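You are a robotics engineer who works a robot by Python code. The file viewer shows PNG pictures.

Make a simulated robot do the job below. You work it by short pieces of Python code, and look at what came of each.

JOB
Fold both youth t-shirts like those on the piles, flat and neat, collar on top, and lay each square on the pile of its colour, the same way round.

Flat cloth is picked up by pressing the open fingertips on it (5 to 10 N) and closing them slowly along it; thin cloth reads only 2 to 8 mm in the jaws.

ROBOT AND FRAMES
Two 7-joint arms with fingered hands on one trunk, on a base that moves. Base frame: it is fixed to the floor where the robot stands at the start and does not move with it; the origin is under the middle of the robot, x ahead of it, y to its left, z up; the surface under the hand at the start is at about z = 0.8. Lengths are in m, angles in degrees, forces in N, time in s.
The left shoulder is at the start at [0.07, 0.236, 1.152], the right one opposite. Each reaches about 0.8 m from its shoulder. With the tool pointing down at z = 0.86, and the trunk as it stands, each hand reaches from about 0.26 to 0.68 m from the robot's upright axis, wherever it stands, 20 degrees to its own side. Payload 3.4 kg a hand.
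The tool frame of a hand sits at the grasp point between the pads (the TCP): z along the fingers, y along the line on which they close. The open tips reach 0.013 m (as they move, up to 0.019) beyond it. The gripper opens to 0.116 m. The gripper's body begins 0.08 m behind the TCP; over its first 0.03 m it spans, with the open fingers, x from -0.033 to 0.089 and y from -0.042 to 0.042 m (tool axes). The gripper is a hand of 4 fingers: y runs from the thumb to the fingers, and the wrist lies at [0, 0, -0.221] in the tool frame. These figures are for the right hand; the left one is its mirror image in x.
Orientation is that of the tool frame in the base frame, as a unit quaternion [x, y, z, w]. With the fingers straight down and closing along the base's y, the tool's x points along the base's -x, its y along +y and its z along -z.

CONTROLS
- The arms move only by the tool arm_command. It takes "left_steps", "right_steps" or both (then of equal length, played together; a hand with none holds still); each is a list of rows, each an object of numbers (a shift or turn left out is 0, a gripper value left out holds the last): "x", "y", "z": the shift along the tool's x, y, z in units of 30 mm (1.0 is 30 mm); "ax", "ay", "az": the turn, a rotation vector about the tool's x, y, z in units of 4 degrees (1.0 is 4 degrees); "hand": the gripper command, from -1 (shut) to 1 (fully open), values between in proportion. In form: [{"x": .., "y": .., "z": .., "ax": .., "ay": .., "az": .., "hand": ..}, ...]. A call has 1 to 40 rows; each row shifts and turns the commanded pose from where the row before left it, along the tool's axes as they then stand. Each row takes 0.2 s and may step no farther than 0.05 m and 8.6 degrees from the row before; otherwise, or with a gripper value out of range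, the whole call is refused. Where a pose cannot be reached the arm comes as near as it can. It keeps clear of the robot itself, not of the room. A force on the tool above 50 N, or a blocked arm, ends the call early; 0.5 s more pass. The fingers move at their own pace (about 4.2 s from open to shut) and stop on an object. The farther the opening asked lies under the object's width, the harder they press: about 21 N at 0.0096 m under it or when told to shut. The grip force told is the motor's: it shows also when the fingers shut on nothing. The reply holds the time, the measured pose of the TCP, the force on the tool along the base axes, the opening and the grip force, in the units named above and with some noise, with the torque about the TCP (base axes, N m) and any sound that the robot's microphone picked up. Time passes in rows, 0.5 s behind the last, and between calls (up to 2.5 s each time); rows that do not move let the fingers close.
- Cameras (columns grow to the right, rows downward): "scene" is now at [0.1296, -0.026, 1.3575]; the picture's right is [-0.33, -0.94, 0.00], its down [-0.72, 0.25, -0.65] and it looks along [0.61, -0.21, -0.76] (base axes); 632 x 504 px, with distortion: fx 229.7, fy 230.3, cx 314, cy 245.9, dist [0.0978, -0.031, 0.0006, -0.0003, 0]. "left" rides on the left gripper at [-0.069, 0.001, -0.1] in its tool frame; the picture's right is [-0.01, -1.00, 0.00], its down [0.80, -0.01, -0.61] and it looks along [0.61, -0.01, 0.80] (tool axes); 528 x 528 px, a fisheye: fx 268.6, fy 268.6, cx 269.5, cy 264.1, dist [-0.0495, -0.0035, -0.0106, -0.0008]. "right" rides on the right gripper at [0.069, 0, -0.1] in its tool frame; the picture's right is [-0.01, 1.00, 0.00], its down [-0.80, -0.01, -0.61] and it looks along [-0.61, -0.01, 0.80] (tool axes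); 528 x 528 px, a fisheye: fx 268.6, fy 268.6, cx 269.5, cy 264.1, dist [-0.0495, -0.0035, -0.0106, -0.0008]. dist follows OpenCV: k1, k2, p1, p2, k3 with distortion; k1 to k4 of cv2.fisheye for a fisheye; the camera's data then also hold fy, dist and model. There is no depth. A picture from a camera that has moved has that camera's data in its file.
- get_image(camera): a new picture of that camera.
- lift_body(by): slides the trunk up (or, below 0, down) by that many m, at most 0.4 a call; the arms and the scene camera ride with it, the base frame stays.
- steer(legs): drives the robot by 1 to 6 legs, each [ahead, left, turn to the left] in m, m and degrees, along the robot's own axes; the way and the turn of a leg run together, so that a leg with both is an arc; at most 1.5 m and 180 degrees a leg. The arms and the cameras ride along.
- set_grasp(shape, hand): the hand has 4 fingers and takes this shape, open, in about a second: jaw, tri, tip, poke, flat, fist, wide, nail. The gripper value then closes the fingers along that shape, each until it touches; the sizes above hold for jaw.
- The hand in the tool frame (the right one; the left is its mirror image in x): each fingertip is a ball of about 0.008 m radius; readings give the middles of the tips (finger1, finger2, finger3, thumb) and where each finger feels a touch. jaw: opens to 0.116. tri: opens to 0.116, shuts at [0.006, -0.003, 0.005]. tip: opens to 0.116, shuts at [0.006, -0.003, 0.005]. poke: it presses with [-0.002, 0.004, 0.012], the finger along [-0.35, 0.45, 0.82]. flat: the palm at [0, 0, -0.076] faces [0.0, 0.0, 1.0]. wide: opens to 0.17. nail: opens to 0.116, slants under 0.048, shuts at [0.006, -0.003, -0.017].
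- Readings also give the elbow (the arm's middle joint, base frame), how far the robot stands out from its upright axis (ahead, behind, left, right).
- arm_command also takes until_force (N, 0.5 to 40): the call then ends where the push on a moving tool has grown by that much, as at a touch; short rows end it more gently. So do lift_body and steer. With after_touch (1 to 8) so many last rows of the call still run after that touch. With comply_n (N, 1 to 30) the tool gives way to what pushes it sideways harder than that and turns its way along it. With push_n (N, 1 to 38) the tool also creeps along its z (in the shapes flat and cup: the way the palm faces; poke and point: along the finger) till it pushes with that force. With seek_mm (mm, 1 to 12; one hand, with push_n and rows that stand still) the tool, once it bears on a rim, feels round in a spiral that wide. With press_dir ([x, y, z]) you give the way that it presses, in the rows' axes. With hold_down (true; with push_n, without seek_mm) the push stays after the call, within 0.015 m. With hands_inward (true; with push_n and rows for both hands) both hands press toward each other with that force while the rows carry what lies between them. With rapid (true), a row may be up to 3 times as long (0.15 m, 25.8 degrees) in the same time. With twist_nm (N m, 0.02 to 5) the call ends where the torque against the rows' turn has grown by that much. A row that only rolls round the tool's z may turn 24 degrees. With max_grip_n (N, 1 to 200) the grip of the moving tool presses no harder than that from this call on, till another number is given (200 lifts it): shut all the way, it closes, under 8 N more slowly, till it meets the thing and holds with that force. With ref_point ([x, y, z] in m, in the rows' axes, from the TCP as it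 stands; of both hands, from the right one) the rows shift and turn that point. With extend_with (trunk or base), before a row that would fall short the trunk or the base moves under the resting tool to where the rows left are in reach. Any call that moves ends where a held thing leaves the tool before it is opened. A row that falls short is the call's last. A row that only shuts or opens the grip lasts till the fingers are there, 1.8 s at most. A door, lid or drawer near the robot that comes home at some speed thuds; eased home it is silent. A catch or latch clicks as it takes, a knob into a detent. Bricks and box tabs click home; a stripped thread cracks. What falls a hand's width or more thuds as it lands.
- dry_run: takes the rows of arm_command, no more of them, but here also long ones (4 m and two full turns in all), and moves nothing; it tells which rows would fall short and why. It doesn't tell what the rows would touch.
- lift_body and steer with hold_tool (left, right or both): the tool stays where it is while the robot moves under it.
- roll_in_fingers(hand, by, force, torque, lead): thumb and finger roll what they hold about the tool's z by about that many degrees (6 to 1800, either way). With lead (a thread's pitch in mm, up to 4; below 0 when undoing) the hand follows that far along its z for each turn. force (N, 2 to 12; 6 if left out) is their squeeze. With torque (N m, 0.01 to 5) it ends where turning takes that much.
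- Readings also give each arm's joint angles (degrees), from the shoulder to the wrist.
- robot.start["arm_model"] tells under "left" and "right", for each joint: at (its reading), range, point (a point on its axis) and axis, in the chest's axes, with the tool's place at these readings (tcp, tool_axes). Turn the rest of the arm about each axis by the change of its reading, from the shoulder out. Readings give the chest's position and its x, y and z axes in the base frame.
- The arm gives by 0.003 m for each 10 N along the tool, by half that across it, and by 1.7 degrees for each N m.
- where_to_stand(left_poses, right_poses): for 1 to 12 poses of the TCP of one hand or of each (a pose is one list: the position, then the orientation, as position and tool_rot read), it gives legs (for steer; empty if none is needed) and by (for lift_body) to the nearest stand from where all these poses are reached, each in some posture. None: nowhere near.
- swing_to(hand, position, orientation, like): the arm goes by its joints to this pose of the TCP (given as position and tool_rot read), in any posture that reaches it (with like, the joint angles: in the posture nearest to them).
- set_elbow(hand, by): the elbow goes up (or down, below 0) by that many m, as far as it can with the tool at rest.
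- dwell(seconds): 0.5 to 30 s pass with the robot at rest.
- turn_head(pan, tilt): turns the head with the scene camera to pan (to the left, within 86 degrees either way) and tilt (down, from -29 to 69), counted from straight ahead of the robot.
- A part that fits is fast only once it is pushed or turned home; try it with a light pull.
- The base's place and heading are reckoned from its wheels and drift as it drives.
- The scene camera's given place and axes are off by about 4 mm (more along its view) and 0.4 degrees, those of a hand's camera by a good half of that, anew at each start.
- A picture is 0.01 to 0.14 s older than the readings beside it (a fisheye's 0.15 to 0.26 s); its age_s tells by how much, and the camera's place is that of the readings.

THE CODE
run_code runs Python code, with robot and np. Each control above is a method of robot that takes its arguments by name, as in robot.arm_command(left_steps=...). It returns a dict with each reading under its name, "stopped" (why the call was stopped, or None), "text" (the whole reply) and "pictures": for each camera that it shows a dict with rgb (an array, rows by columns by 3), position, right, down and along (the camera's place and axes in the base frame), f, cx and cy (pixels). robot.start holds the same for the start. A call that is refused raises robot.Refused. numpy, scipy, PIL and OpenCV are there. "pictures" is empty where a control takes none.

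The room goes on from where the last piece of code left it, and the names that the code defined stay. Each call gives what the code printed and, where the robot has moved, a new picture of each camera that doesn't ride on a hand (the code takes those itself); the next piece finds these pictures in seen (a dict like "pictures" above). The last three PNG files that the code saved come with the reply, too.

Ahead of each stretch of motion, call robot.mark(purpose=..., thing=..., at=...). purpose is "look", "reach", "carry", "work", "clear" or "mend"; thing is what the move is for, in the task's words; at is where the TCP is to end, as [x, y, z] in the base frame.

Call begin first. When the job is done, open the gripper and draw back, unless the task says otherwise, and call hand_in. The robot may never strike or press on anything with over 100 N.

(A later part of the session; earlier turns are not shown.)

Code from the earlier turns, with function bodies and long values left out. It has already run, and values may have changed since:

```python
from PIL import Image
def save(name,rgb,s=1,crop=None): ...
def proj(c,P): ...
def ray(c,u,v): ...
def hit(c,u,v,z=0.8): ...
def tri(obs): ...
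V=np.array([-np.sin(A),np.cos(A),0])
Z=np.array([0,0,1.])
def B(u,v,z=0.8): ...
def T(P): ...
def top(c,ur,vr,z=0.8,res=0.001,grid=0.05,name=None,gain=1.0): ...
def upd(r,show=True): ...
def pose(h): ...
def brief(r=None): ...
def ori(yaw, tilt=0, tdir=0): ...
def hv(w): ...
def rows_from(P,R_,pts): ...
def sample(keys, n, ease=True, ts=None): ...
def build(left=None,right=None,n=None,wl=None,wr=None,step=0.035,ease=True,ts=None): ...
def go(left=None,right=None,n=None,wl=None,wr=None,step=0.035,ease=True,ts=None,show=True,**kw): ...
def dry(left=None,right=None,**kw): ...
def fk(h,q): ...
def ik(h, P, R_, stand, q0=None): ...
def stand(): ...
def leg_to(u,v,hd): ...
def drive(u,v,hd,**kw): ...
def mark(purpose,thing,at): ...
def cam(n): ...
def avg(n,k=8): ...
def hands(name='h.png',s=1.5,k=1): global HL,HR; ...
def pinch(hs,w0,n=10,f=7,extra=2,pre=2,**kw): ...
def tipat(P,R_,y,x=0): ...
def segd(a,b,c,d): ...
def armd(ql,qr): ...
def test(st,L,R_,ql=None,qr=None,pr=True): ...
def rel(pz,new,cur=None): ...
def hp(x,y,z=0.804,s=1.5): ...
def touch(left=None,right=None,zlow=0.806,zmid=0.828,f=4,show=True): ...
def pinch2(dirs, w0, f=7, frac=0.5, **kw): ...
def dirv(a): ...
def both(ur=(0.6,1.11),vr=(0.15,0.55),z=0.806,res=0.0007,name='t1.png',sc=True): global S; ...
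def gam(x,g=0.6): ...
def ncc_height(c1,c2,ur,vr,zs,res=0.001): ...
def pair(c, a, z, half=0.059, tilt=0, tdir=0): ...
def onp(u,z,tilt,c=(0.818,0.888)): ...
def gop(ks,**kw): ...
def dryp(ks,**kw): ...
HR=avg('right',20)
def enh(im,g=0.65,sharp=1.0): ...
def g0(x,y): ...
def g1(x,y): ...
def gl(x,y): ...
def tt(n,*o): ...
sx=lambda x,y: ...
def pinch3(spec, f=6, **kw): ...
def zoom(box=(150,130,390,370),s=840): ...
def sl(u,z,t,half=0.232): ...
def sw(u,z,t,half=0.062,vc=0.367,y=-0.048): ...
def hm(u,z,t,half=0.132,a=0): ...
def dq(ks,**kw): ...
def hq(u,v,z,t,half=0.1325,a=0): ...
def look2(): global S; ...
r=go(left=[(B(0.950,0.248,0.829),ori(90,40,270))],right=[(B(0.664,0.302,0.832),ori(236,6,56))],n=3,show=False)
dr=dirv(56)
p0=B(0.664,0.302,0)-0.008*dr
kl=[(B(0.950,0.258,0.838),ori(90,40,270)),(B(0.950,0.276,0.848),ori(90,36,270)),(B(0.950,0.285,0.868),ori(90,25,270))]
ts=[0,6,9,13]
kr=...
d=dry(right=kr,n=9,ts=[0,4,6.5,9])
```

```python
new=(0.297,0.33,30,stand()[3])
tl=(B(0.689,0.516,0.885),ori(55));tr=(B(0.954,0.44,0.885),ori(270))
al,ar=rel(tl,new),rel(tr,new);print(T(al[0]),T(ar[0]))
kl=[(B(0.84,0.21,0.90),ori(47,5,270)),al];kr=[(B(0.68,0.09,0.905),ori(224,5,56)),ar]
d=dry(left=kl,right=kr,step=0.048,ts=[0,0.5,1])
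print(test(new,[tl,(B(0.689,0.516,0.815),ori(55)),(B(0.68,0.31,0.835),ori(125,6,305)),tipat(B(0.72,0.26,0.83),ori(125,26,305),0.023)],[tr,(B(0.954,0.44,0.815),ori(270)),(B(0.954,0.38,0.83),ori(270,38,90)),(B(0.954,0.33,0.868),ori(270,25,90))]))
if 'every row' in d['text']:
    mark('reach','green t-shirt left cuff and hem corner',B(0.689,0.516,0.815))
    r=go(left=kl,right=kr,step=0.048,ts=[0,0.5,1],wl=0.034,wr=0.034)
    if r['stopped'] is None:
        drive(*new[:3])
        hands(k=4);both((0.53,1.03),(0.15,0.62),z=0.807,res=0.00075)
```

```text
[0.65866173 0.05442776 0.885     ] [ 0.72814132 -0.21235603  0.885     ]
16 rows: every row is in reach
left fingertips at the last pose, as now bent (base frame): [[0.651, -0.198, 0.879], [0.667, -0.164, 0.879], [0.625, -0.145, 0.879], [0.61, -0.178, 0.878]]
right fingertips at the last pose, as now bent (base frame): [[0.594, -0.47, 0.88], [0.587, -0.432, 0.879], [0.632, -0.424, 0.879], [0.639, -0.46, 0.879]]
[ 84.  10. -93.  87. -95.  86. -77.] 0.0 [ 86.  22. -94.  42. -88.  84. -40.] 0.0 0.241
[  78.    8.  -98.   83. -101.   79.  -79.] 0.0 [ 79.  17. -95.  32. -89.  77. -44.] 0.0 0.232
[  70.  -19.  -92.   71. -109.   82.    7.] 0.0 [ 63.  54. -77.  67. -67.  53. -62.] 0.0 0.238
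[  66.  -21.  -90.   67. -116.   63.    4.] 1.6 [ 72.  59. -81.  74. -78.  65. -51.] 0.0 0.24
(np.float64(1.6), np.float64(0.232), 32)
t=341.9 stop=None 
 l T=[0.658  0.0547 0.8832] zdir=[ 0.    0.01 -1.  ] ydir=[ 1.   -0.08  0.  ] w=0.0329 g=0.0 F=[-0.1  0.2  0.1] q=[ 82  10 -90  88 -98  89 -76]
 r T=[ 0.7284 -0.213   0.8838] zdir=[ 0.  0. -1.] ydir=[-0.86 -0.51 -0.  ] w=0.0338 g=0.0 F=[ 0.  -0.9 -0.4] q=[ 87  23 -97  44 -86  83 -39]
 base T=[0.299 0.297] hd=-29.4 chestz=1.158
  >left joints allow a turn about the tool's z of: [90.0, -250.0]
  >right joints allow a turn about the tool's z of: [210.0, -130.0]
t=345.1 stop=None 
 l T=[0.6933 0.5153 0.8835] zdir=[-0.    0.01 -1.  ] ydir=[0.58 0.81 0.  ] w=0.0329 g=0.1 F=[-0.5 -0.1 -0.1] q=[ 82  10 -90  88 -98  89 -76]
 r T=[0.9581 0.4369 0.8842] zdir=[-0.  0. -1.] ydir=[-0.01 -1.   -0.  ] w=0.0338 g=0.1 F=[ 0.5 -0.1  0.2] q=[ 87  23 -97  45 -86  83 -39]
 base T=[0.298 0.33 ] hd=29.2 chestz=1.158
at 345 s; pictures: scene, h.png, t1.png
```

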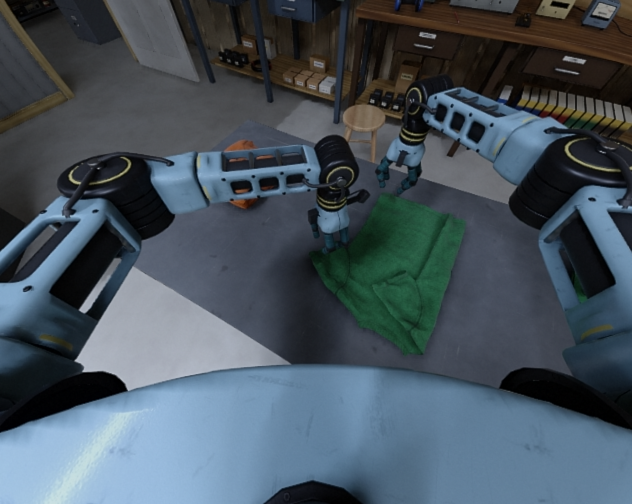

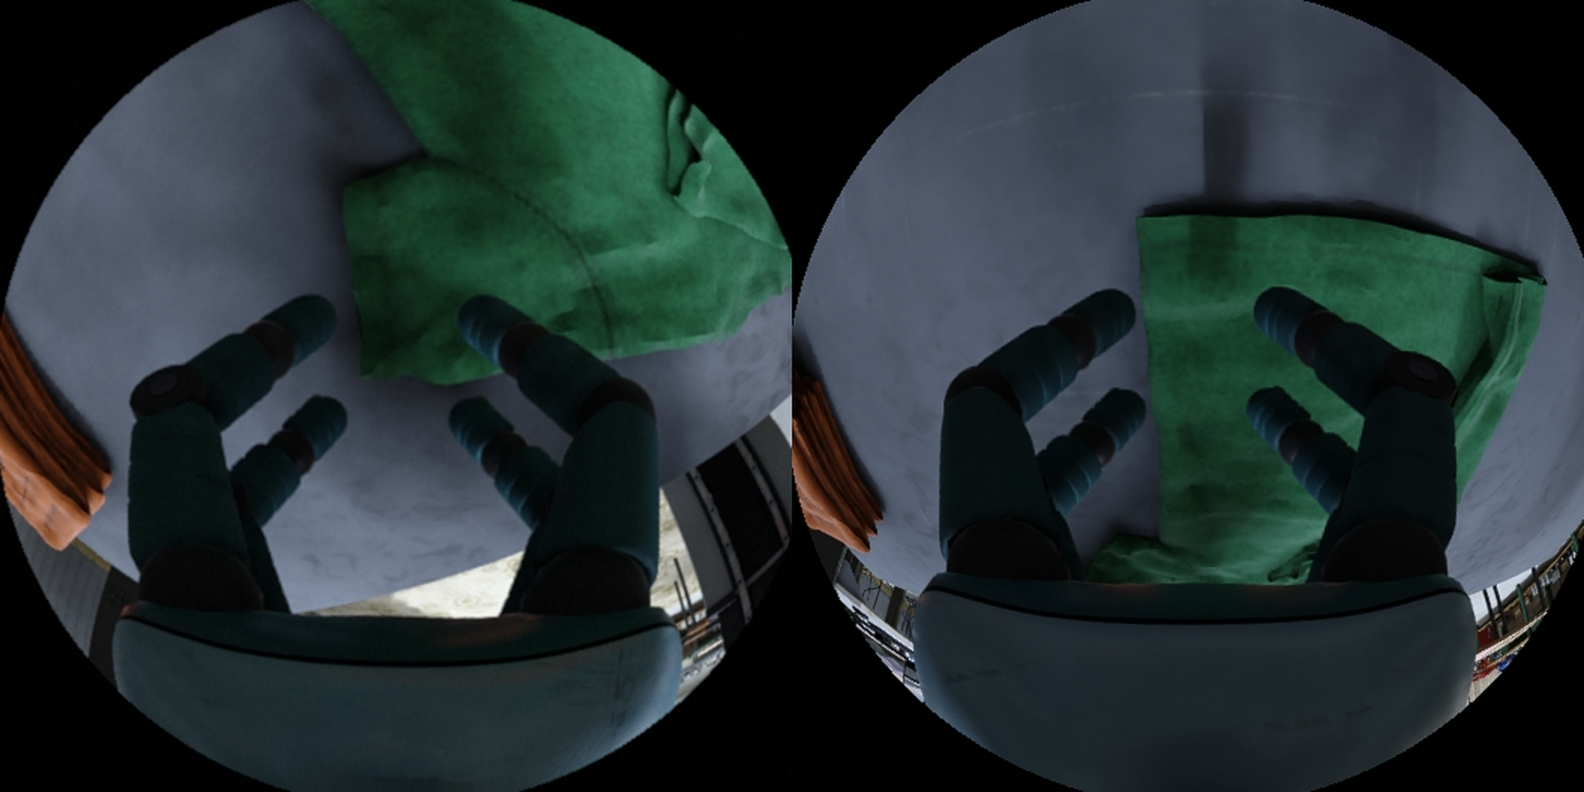

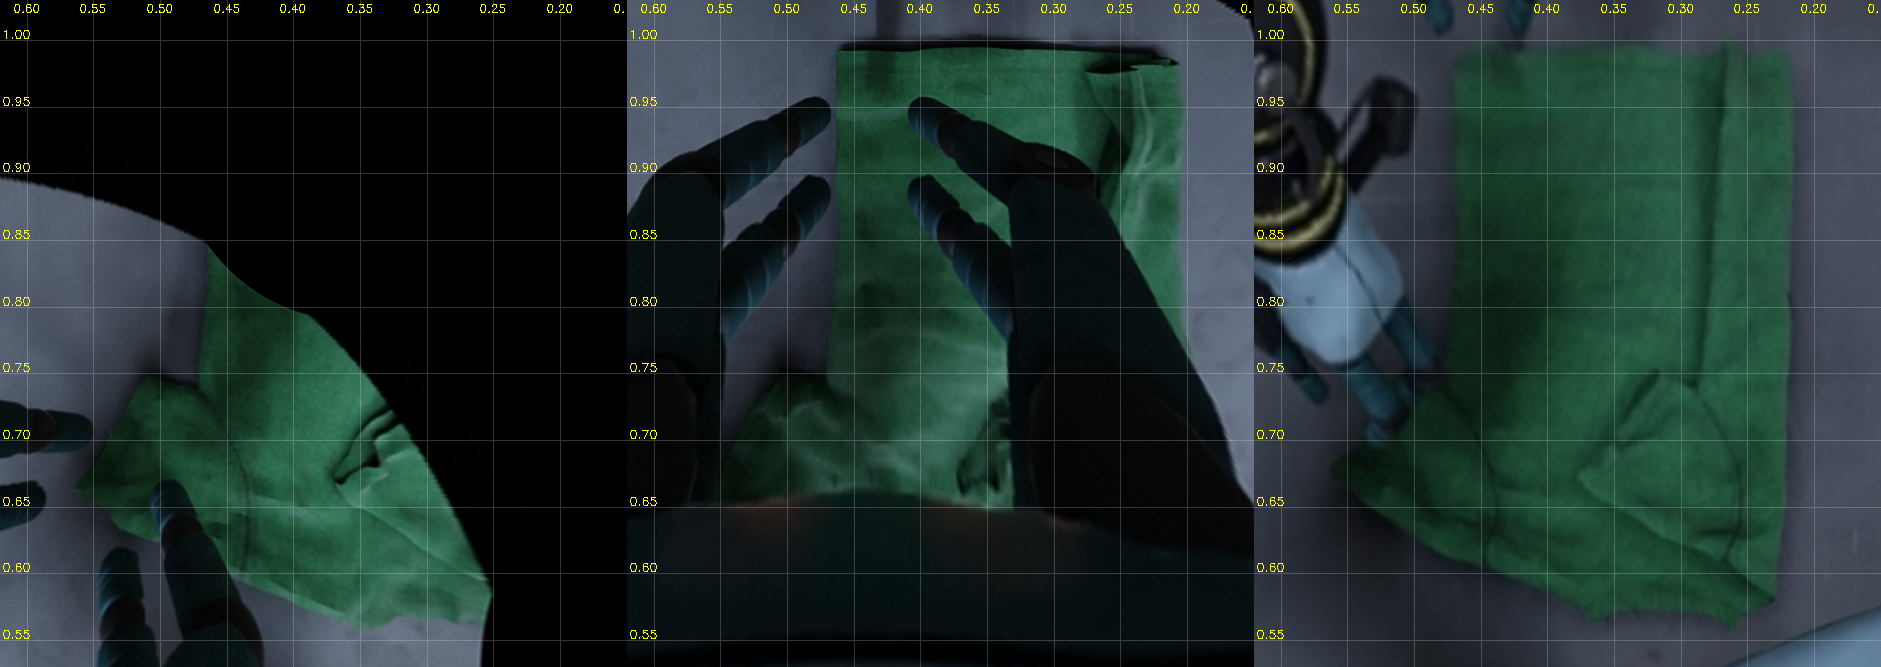

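```python
hc=hp(1137,217,0.807);he=hp(1151,390,0.807);c1=hp(343,187,0.809);c2=hp(361,375,0.811);print(hc,he,c1,c2)
al=(c1-c2)[:2];al/=np.linalg.norm(al);inw=np.array([al[1],-al[0]]);YL=float(np.degrees(np.arctan2(-inw[1],-inw[0]))%360);print(al,inw,YL)
pc=c2[:2]+0.038*al+0.028*inw;ph=(hc[0]-0.031,hc[1]-0.0265);print(pc,ph)
mark('reach','green t-shirt left cuff and hem corner',B(*pc,0.814))
r=touch(right=(B(*ph),ori(270)),left=(B(*pc),ori(YL)))
r=pinch2(dict(right=-V,left=-dirv(YL)),0.034,f=6,frac=0.6,max_grip_n=10)
hands(k=2);both((0.53,1.03),(0.15,0.62),z=0.807,res=0.00075);zoom()
```

```text
[0.9925 0.463  0.807 ] [0.8971 0.4632 0.807 ] [0.7482 0.5095 0.809 ] [0.6669 0.5621 0.811 ]
[ 0.83959786 -0.54320846] [-0.54320846 -0.83959786] 57.097679287419716
[0.68359488 0.51794934] (np.float64(0.9615), np.float64(0.4365))
t=348.8 stop=stopped in row 10 (left hand): the force on the tool changed by as much as was asked; the commanded pose now lies on the row's line, as far along as the tool got 
 l T=[0.6836 0.519  0.8154] zdir=[-0. -0. -1.] ydir=[ 0.54  0.84 -0.  ] w=0.0343 g=0.1 F=[-0.4  0.1  2.3] q=[  76   11  -95   87 -104   82  -74]
 r T=[0.9617 0.4368 0.8153] zdir=[-0.   -0.01 -1.  ] ydir=[ 0.   -1.    0.01] w=0.0340 g=0.1 F=[ 0.7 -0.1  3. ] q=[ 80  17 -97  32 -87  77 -45]
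 base T=[0.298 0.33 ] hd=29.2 chestz=1.158
  >left joints allow a turn about the tool's z of: [90.0, -270.0]
  >right joints allow a turn about the tool's z of: [210.0, -120.0]
  >stopped in row 10 (left hand): the force on the tool changed by as much as was asked; the commanded pose now lies on the row's line, as far along as the tool got
t=352.9 stop=None 
 l T=[0.6727 0.5027 0.8131] zdir=[-0. -0. -1.] ydir=[ 0.54  0.84 -0.  ] w=0.0113 g=10.0 F=[1.2 1.8 6.7] q=[  75   10  -96   89 -105   82  -71]
 r T=[0.9606 0.4186 0.8134] zdir=[ 0. -0. -1.] ydir=[ 0. -1.  0.] w=0.0113 g=10.0 F=[2. 1. 7.] q=[ 80  22 -98  40 -88  76 -43]
 base T=[0.298 0.33 ] hd=29.2 chestz=1.159
  >left_mean force: [1.75, 0.93, 6.81]
  >right_mean force: [1.54, 0.27, 6.07]
  >left joints allow a turn about the tool's z of: [100.0, -270.0]
  >right joints allow a turn about the tool's z of: [210.0, -130.0]
at 353 s; pictures: scene, h.png, t1.png, a.png
```

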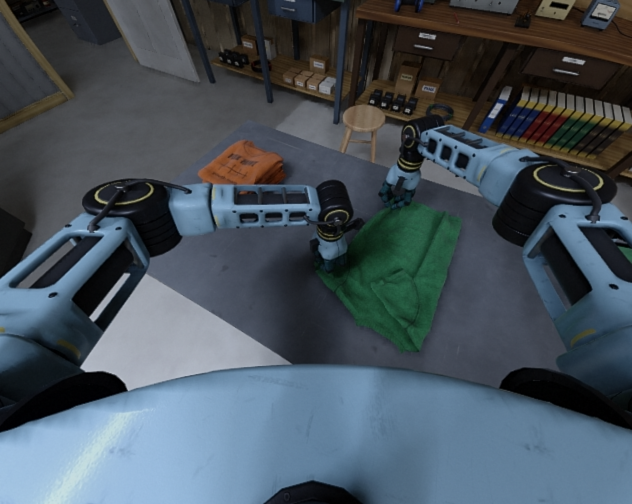

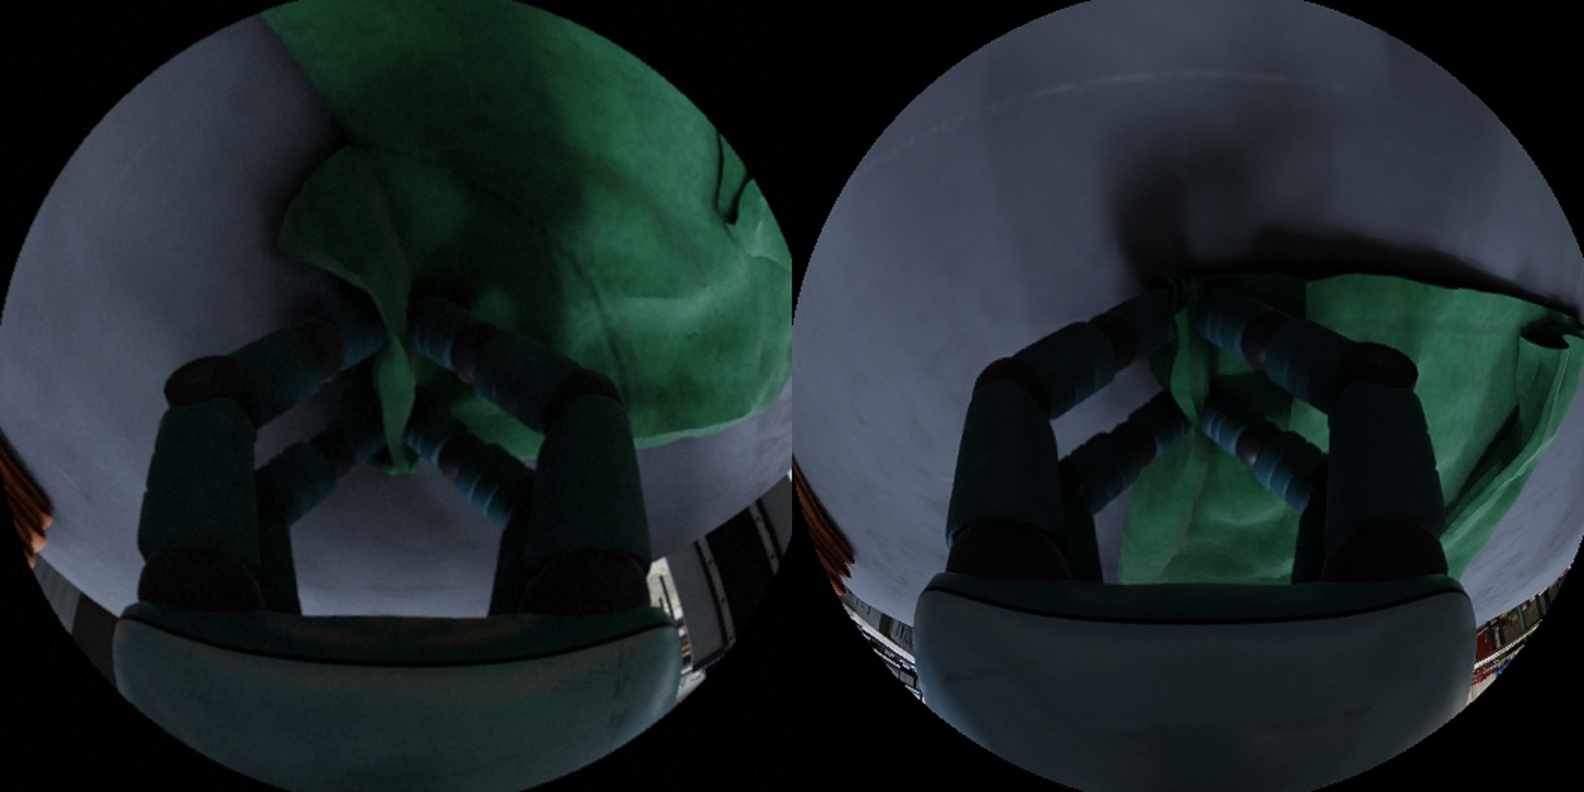

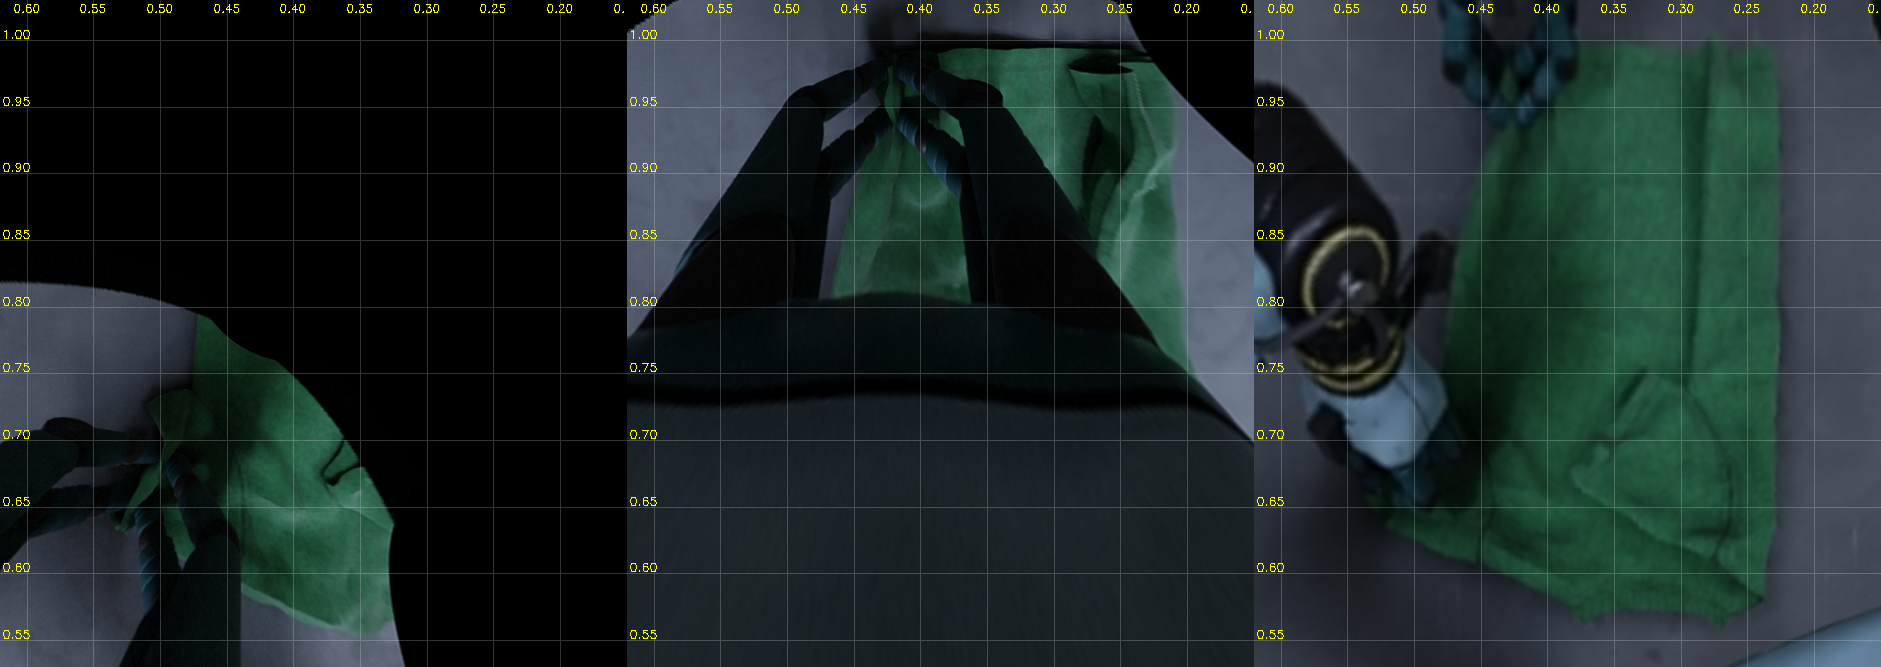

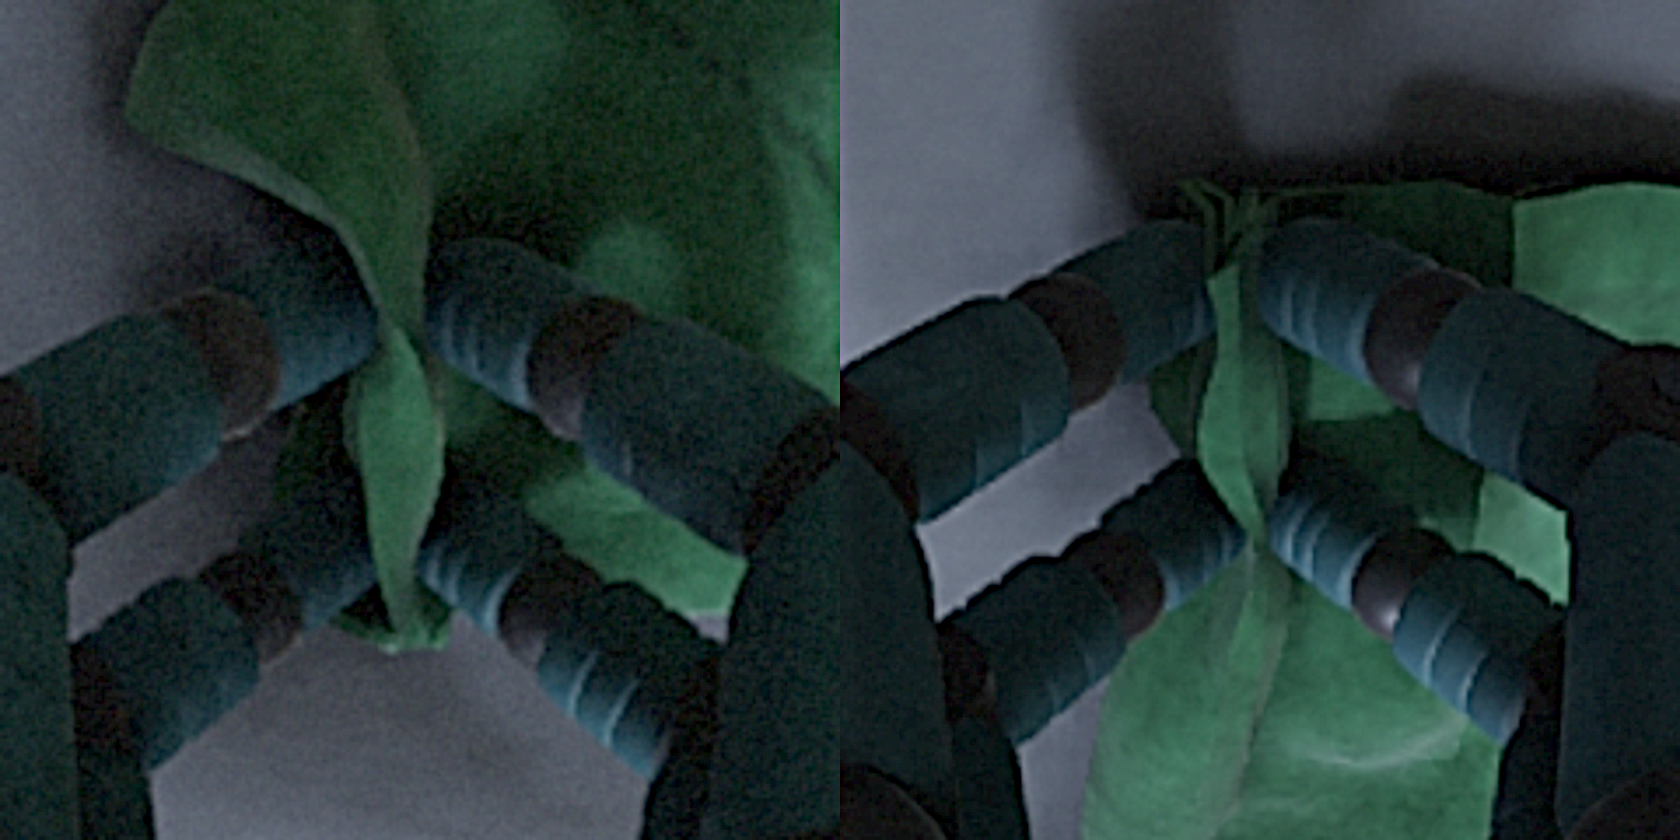

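```python
kr=[(B(0.9606,0.417,0.834),ori(270,6,90)),(B(0.9606,0.399,0.846),ori(270,20,90)),(B(0.9606,0.382,0.842),ori(270,32,90)),(B(0.9606,0.368,0.830),ori(270,40,90))]
kl=[(B(0.675,0.485,0.862),ori(67)),(B(0.675,0.412,0.898),ori(88)),(B(0.674,0.350,0.878),ori(110,3,290)),(B(0.673,0.322,0.840),ori(123,6,303))]
ts=[0,1,2,3,4]
d=dry(left=kl,right=kr,n=20,ts=ts)
if 'every row' in d['text']:
    mark('work','green t-shirt (fold the left side in)',kl[-1][0])
    go(left=kl,right=kr,n=20,ts=ts)
    hands(k=3);both((0.53,1.03),(0.15,0.55),z=0.81,res=0.00065)
```

```text
20 rows: every row is in reach
left fingertips at the last pose, as now bent (base frame): [[0.758, 0.087, 0.835], [0.721, 0.079, 0.834], [0.725, 0.062, 0.836], [0.762, 0.07, 0.836]]
right fingertips at the last pose, as now bent (base frame): [[1.045, 0.009, 0.821], [1.009, 0.022, 0.82], [1.014, 0.033, 0.83], [1.049, 0.023, 0.832]]
t=357.4 stop=None 
 l T=[0.673  0.3216 0.8374] zdir=[ 0.05 -0.09 -0.99] ydir=[-0.54  0.84 -0.1 ] w=0.0097 g=10.5 F=[-0.3  0.4  0.7] q=[  72  -16  -93   77 -108   82    8]
 r T=[0.9608 0.3659 0.8274] zdir=[-0.    0.64 -0.77] ydir=[-0.   -0.77 -0.64] w=0.0108 g=10.2 F=[0.1 0.4 1. ] q=[ 63  56 -78  67 -62  53 -67]
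 base T=[0.298 0.33 ] hd=29.2 chestz=1.158
  >left joints allow a turn about the tool's z of: [180.0, -170.0]
  >right joints allow a turn about the tool's z of: [250.0, -100.0]
at 357 s; pictures: scene, h.png, t1.png
```

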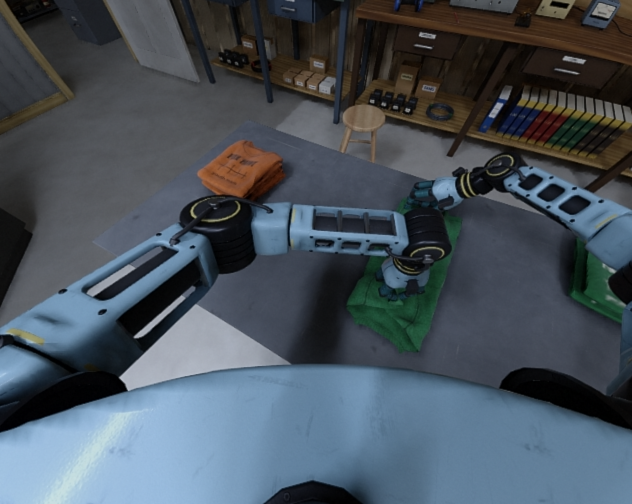

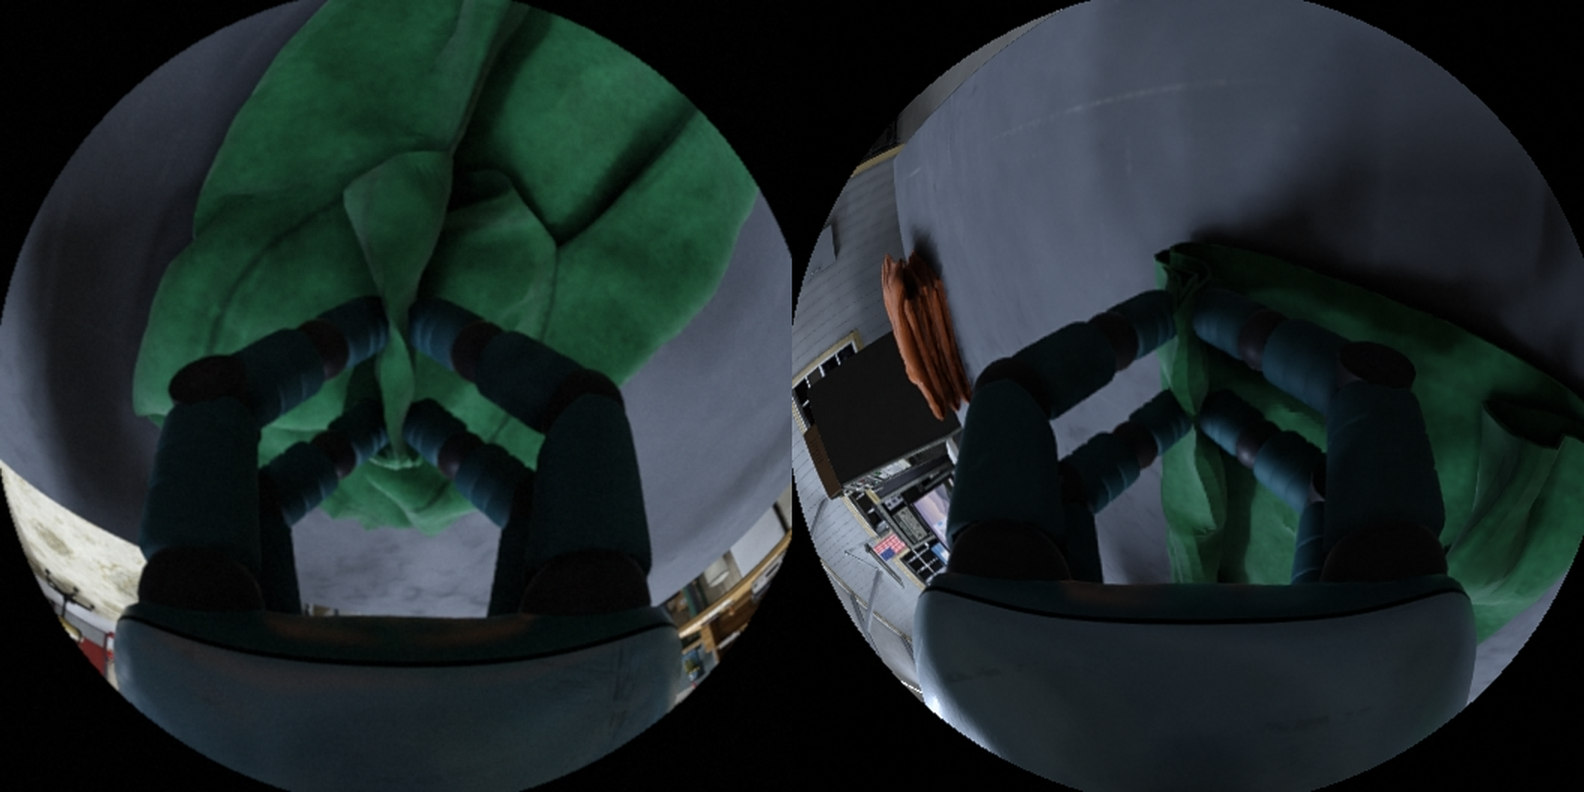

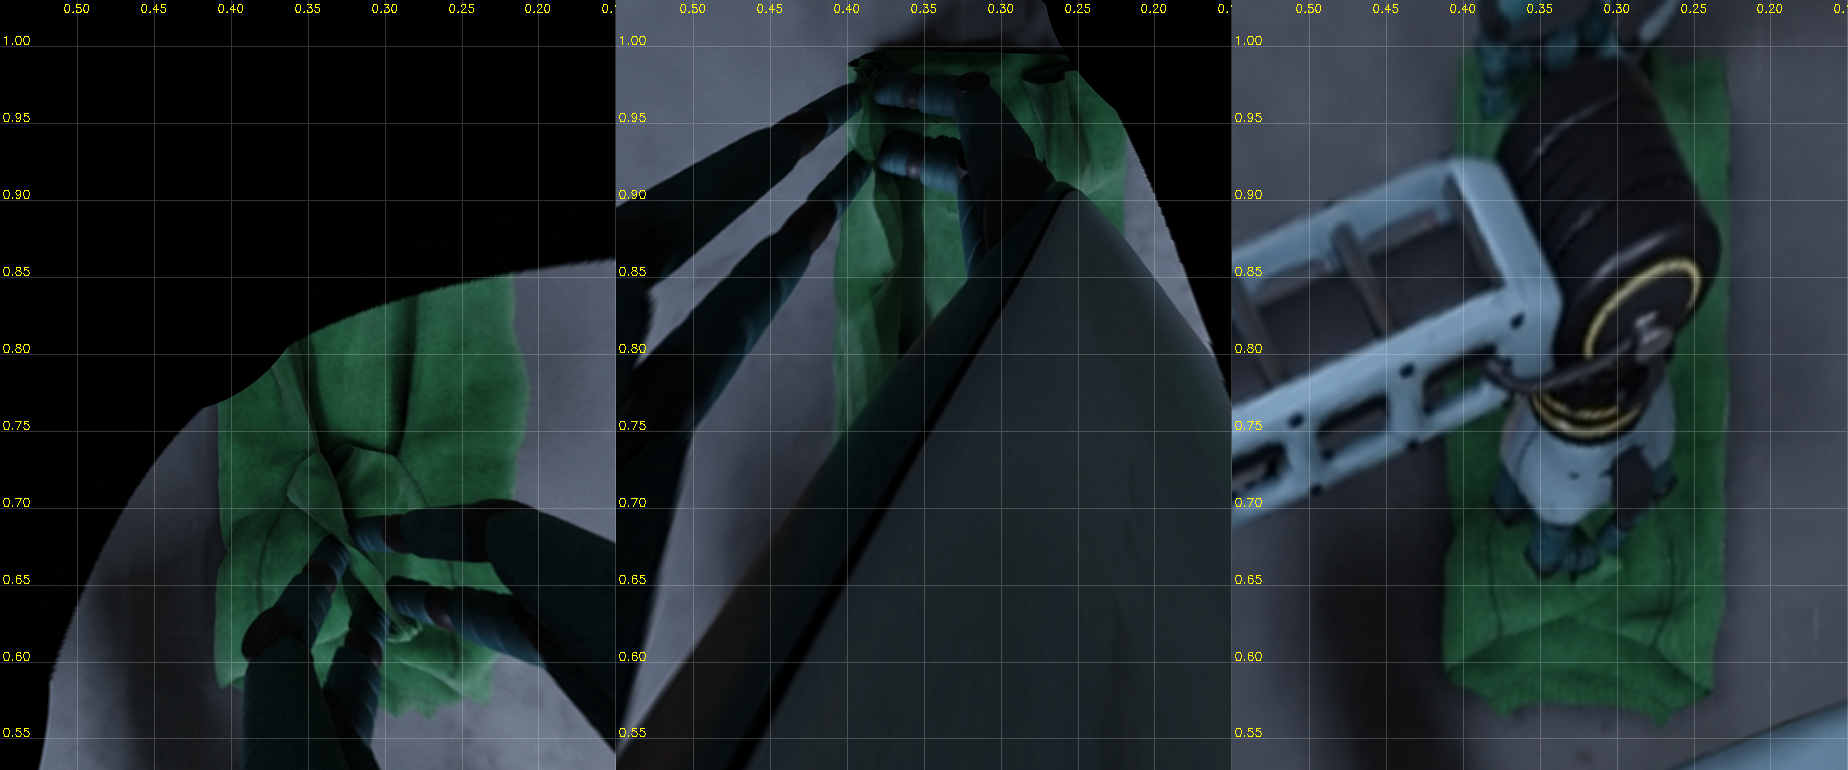

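```python
mark('work','green t-shirt (set the left fold and let go)',B(0.71,0.255,0.84))
r=go(right=[(B(0.9606,0.362,0.829),ori(270,40,90))],left=[(B(0.673,0.313,0.836),ori(123,6,303))],n=3,show=False);print(r['stopped'])
dl=dirv(303);p0=B(0.673,0.313,0)-0.008*dl
kl=[tipat(p0+0.8295*Z,ori(123,9,303),0.023),tipat(p0+0.02*dl+0.829*Z,ori(123,16,303),0.023),tipat(p0+0.06*dl+0.828*Z,ori(123,27,303),0.023)]
kr=[(B(0.9606,0.352,0.838),ori(270,40,90)),(B(0.9606,0.336,0.848),ori(270,36,90)),(B(0.9606,0.33,0.868),ori(270,22,90))]
ts=[0,6,9,14]
d=dry(left=kl,right=kr,n=14,ts=ts,ease=False)
if 'every row' in d['text'] and r['stopped'] is None:
    go(left=kl,right=kr,n=14,ts=ts,ease=False,wl=0.03,wr=0.03)
    hands(k=3);both((0.53,1.03),(0.15,0.55),z=0.81,res=0.00065);zoom((100,60,440,400))
```

```text
None
14 rows: every row is in reach
left fingertips at the last pose, as now bent (base frame): [[0.772, 0.008, 0.837], [0.735, 0.0, 0.837], [0.738, -0.014, 0.844], [0.775, -0.008, 0.845]]
right fingertips at the last pose, as now bent (base frame): [[1.032, -0.026, 0.864], [0.995, -0.015, 0.862], [1.0, -0.001, 0.868], [1.036, -0.011, 0.869]]
t=361.7 stop=None 
 l T=[0.7115 0.254  0.8426] zdir=[ 0.25 -0.38 -0.89] ydir=[-0.49  0.75 -0.45] w=0.0286 g=0.0 F=[-0.6  1.5  1.1] q=[  67  -16  -92   77 -116   63    8]
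 r T=[0.9603 0.3293 0.868 ] zdir=[ 0.    0.38 -0.93] ydir=[-0.   -0.93 -0.38] w=0.0308 g=0.1 F=[0.1 0.  0.6] q=[ 76  58 -84  74 -79  67 -50]
 base T=[0.298 0.33 ] hd=29.2 chestz=1.158
  >left joints allow a turn about the tool's z of: [180.0, -100.0]
  >right joints allow a turn about the tool's z of: [220.0, -120.0]
at 362 s; pictures: scene, h.png, t1.png, a.png
```

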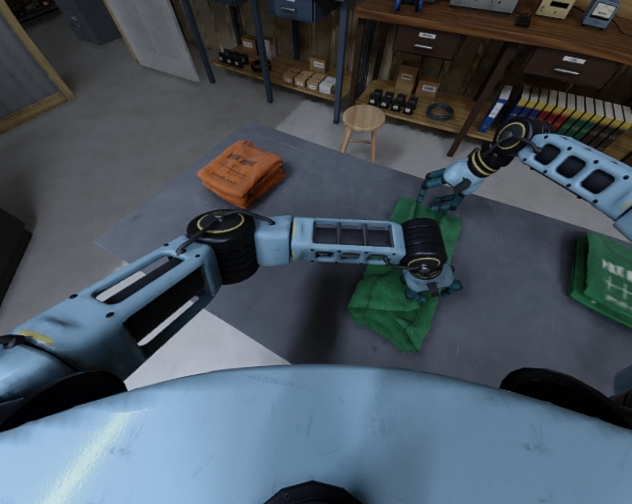

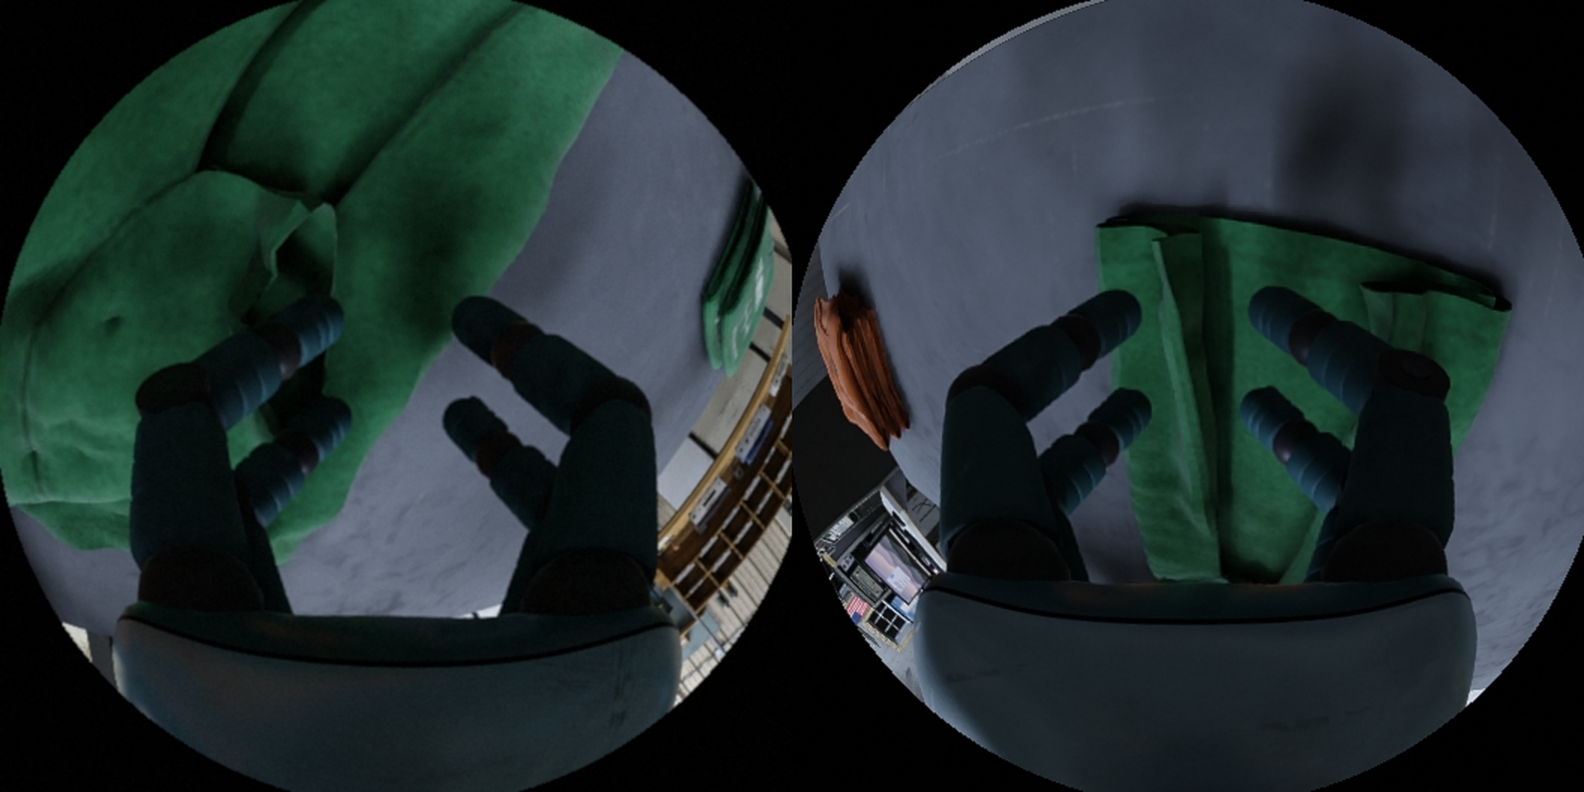

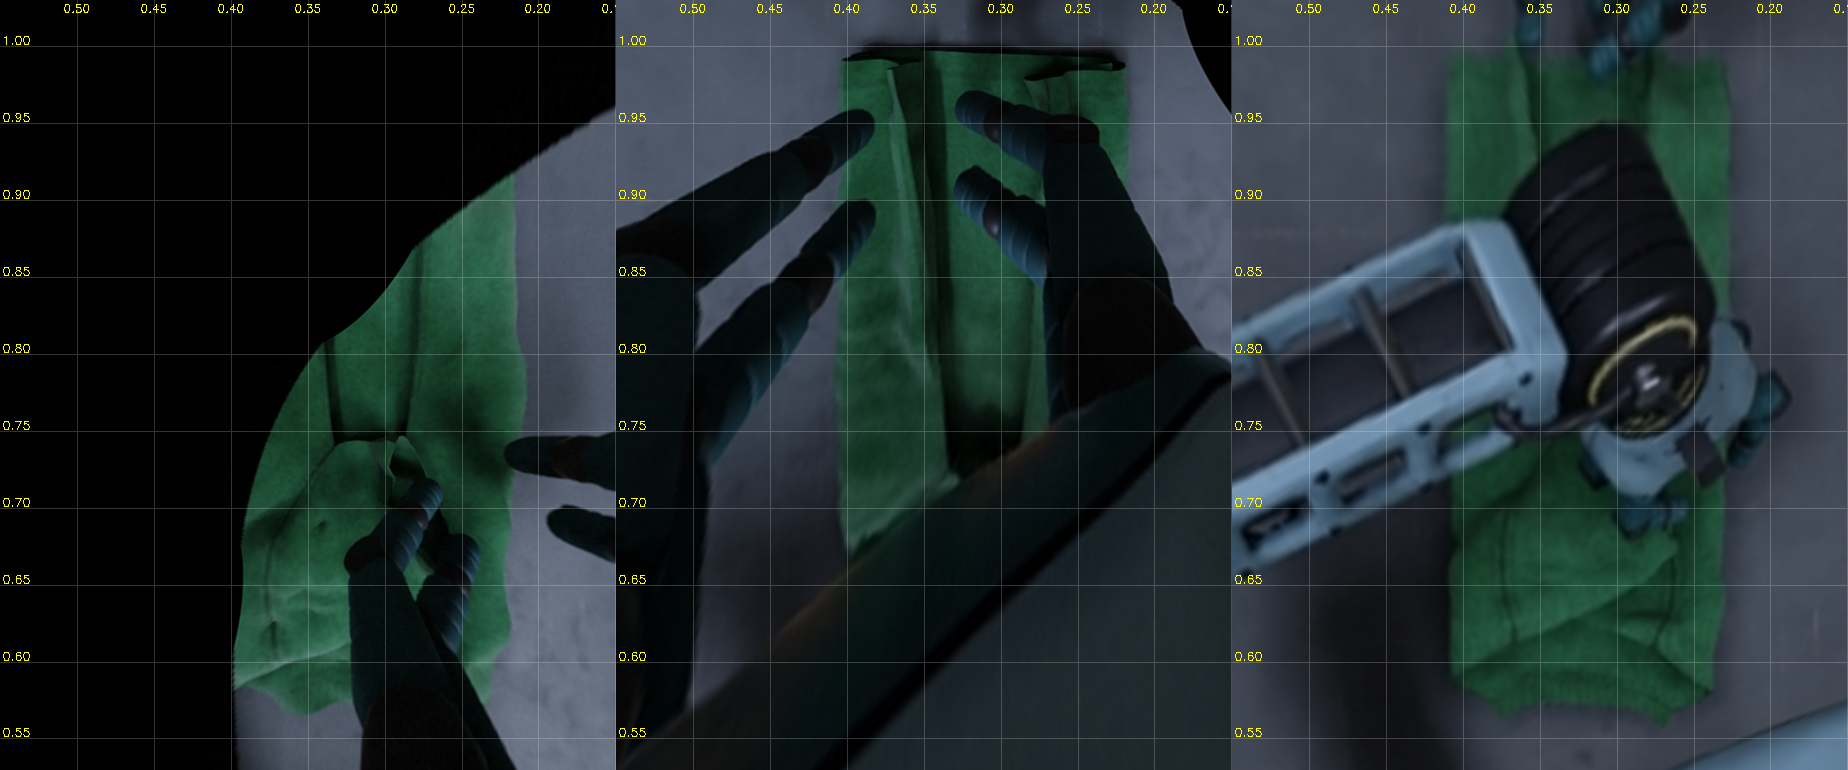

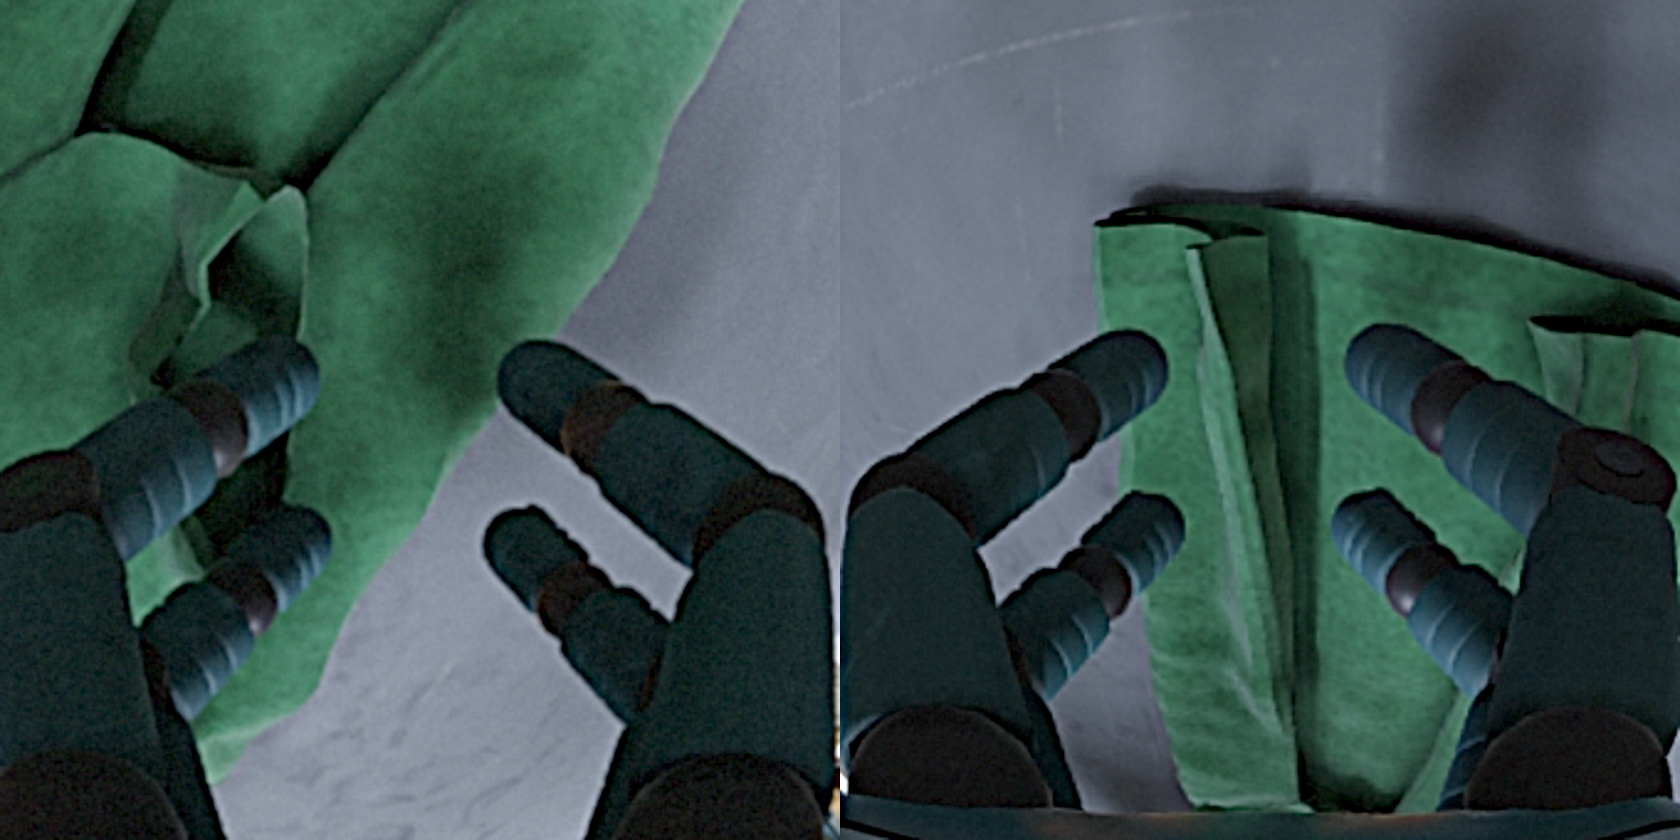

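```python
S=avg('scene',8);hands(k=6)
ps=proj(S,B(1.008,0.369,0.81));print(ps)
Image.fromarray(enh(Image.fromarray(S['rgb']).crop((380,175,480,245)).resize((1400,980),Image.BICUBIC))).save('s.png')
X,e=tri([(HR,1153/1.5-528-0.17,240/1.5-0.17),(S,*ps)]);print(T(X),e)
for z in(0.815,0.825,0.835): print(hp(1153,240,z),hp(1167,300,z),hp(1185,400,z),hp(1200,233,z),hp(1098,227,z))
```

```text
[415.00042999 197.93948454]
[0.99015859 0.36774993 0.8244929 ] [array([-3.5, -1.1]), array([0.4, 0.6])]
[0.9868 0.3706 0.815 ] [0.9594 0.3653 0.815 ] [0.9062 0.3581 0.815 ] [0.9914 0.3494 0.815 ] [0.992  0.3985 0.815 ]
[0.9897 0.3651 0.825 ] [0.9642 0.3601 0.825 ] [0.9147 0.3534 0.825 ] [0.994  0.3454 0.825 ] [0.9946 0.3911 0.825 ]
[0.9927 0.3596 0.835 ] [0.969 0.355 0.835] [0.9231 0.3488 0.835 ] [0.9966 0.3413 0.835 ] [0.9971 0.3837 0.835 ]
at 362 s; pictures: h.png, s.png
```

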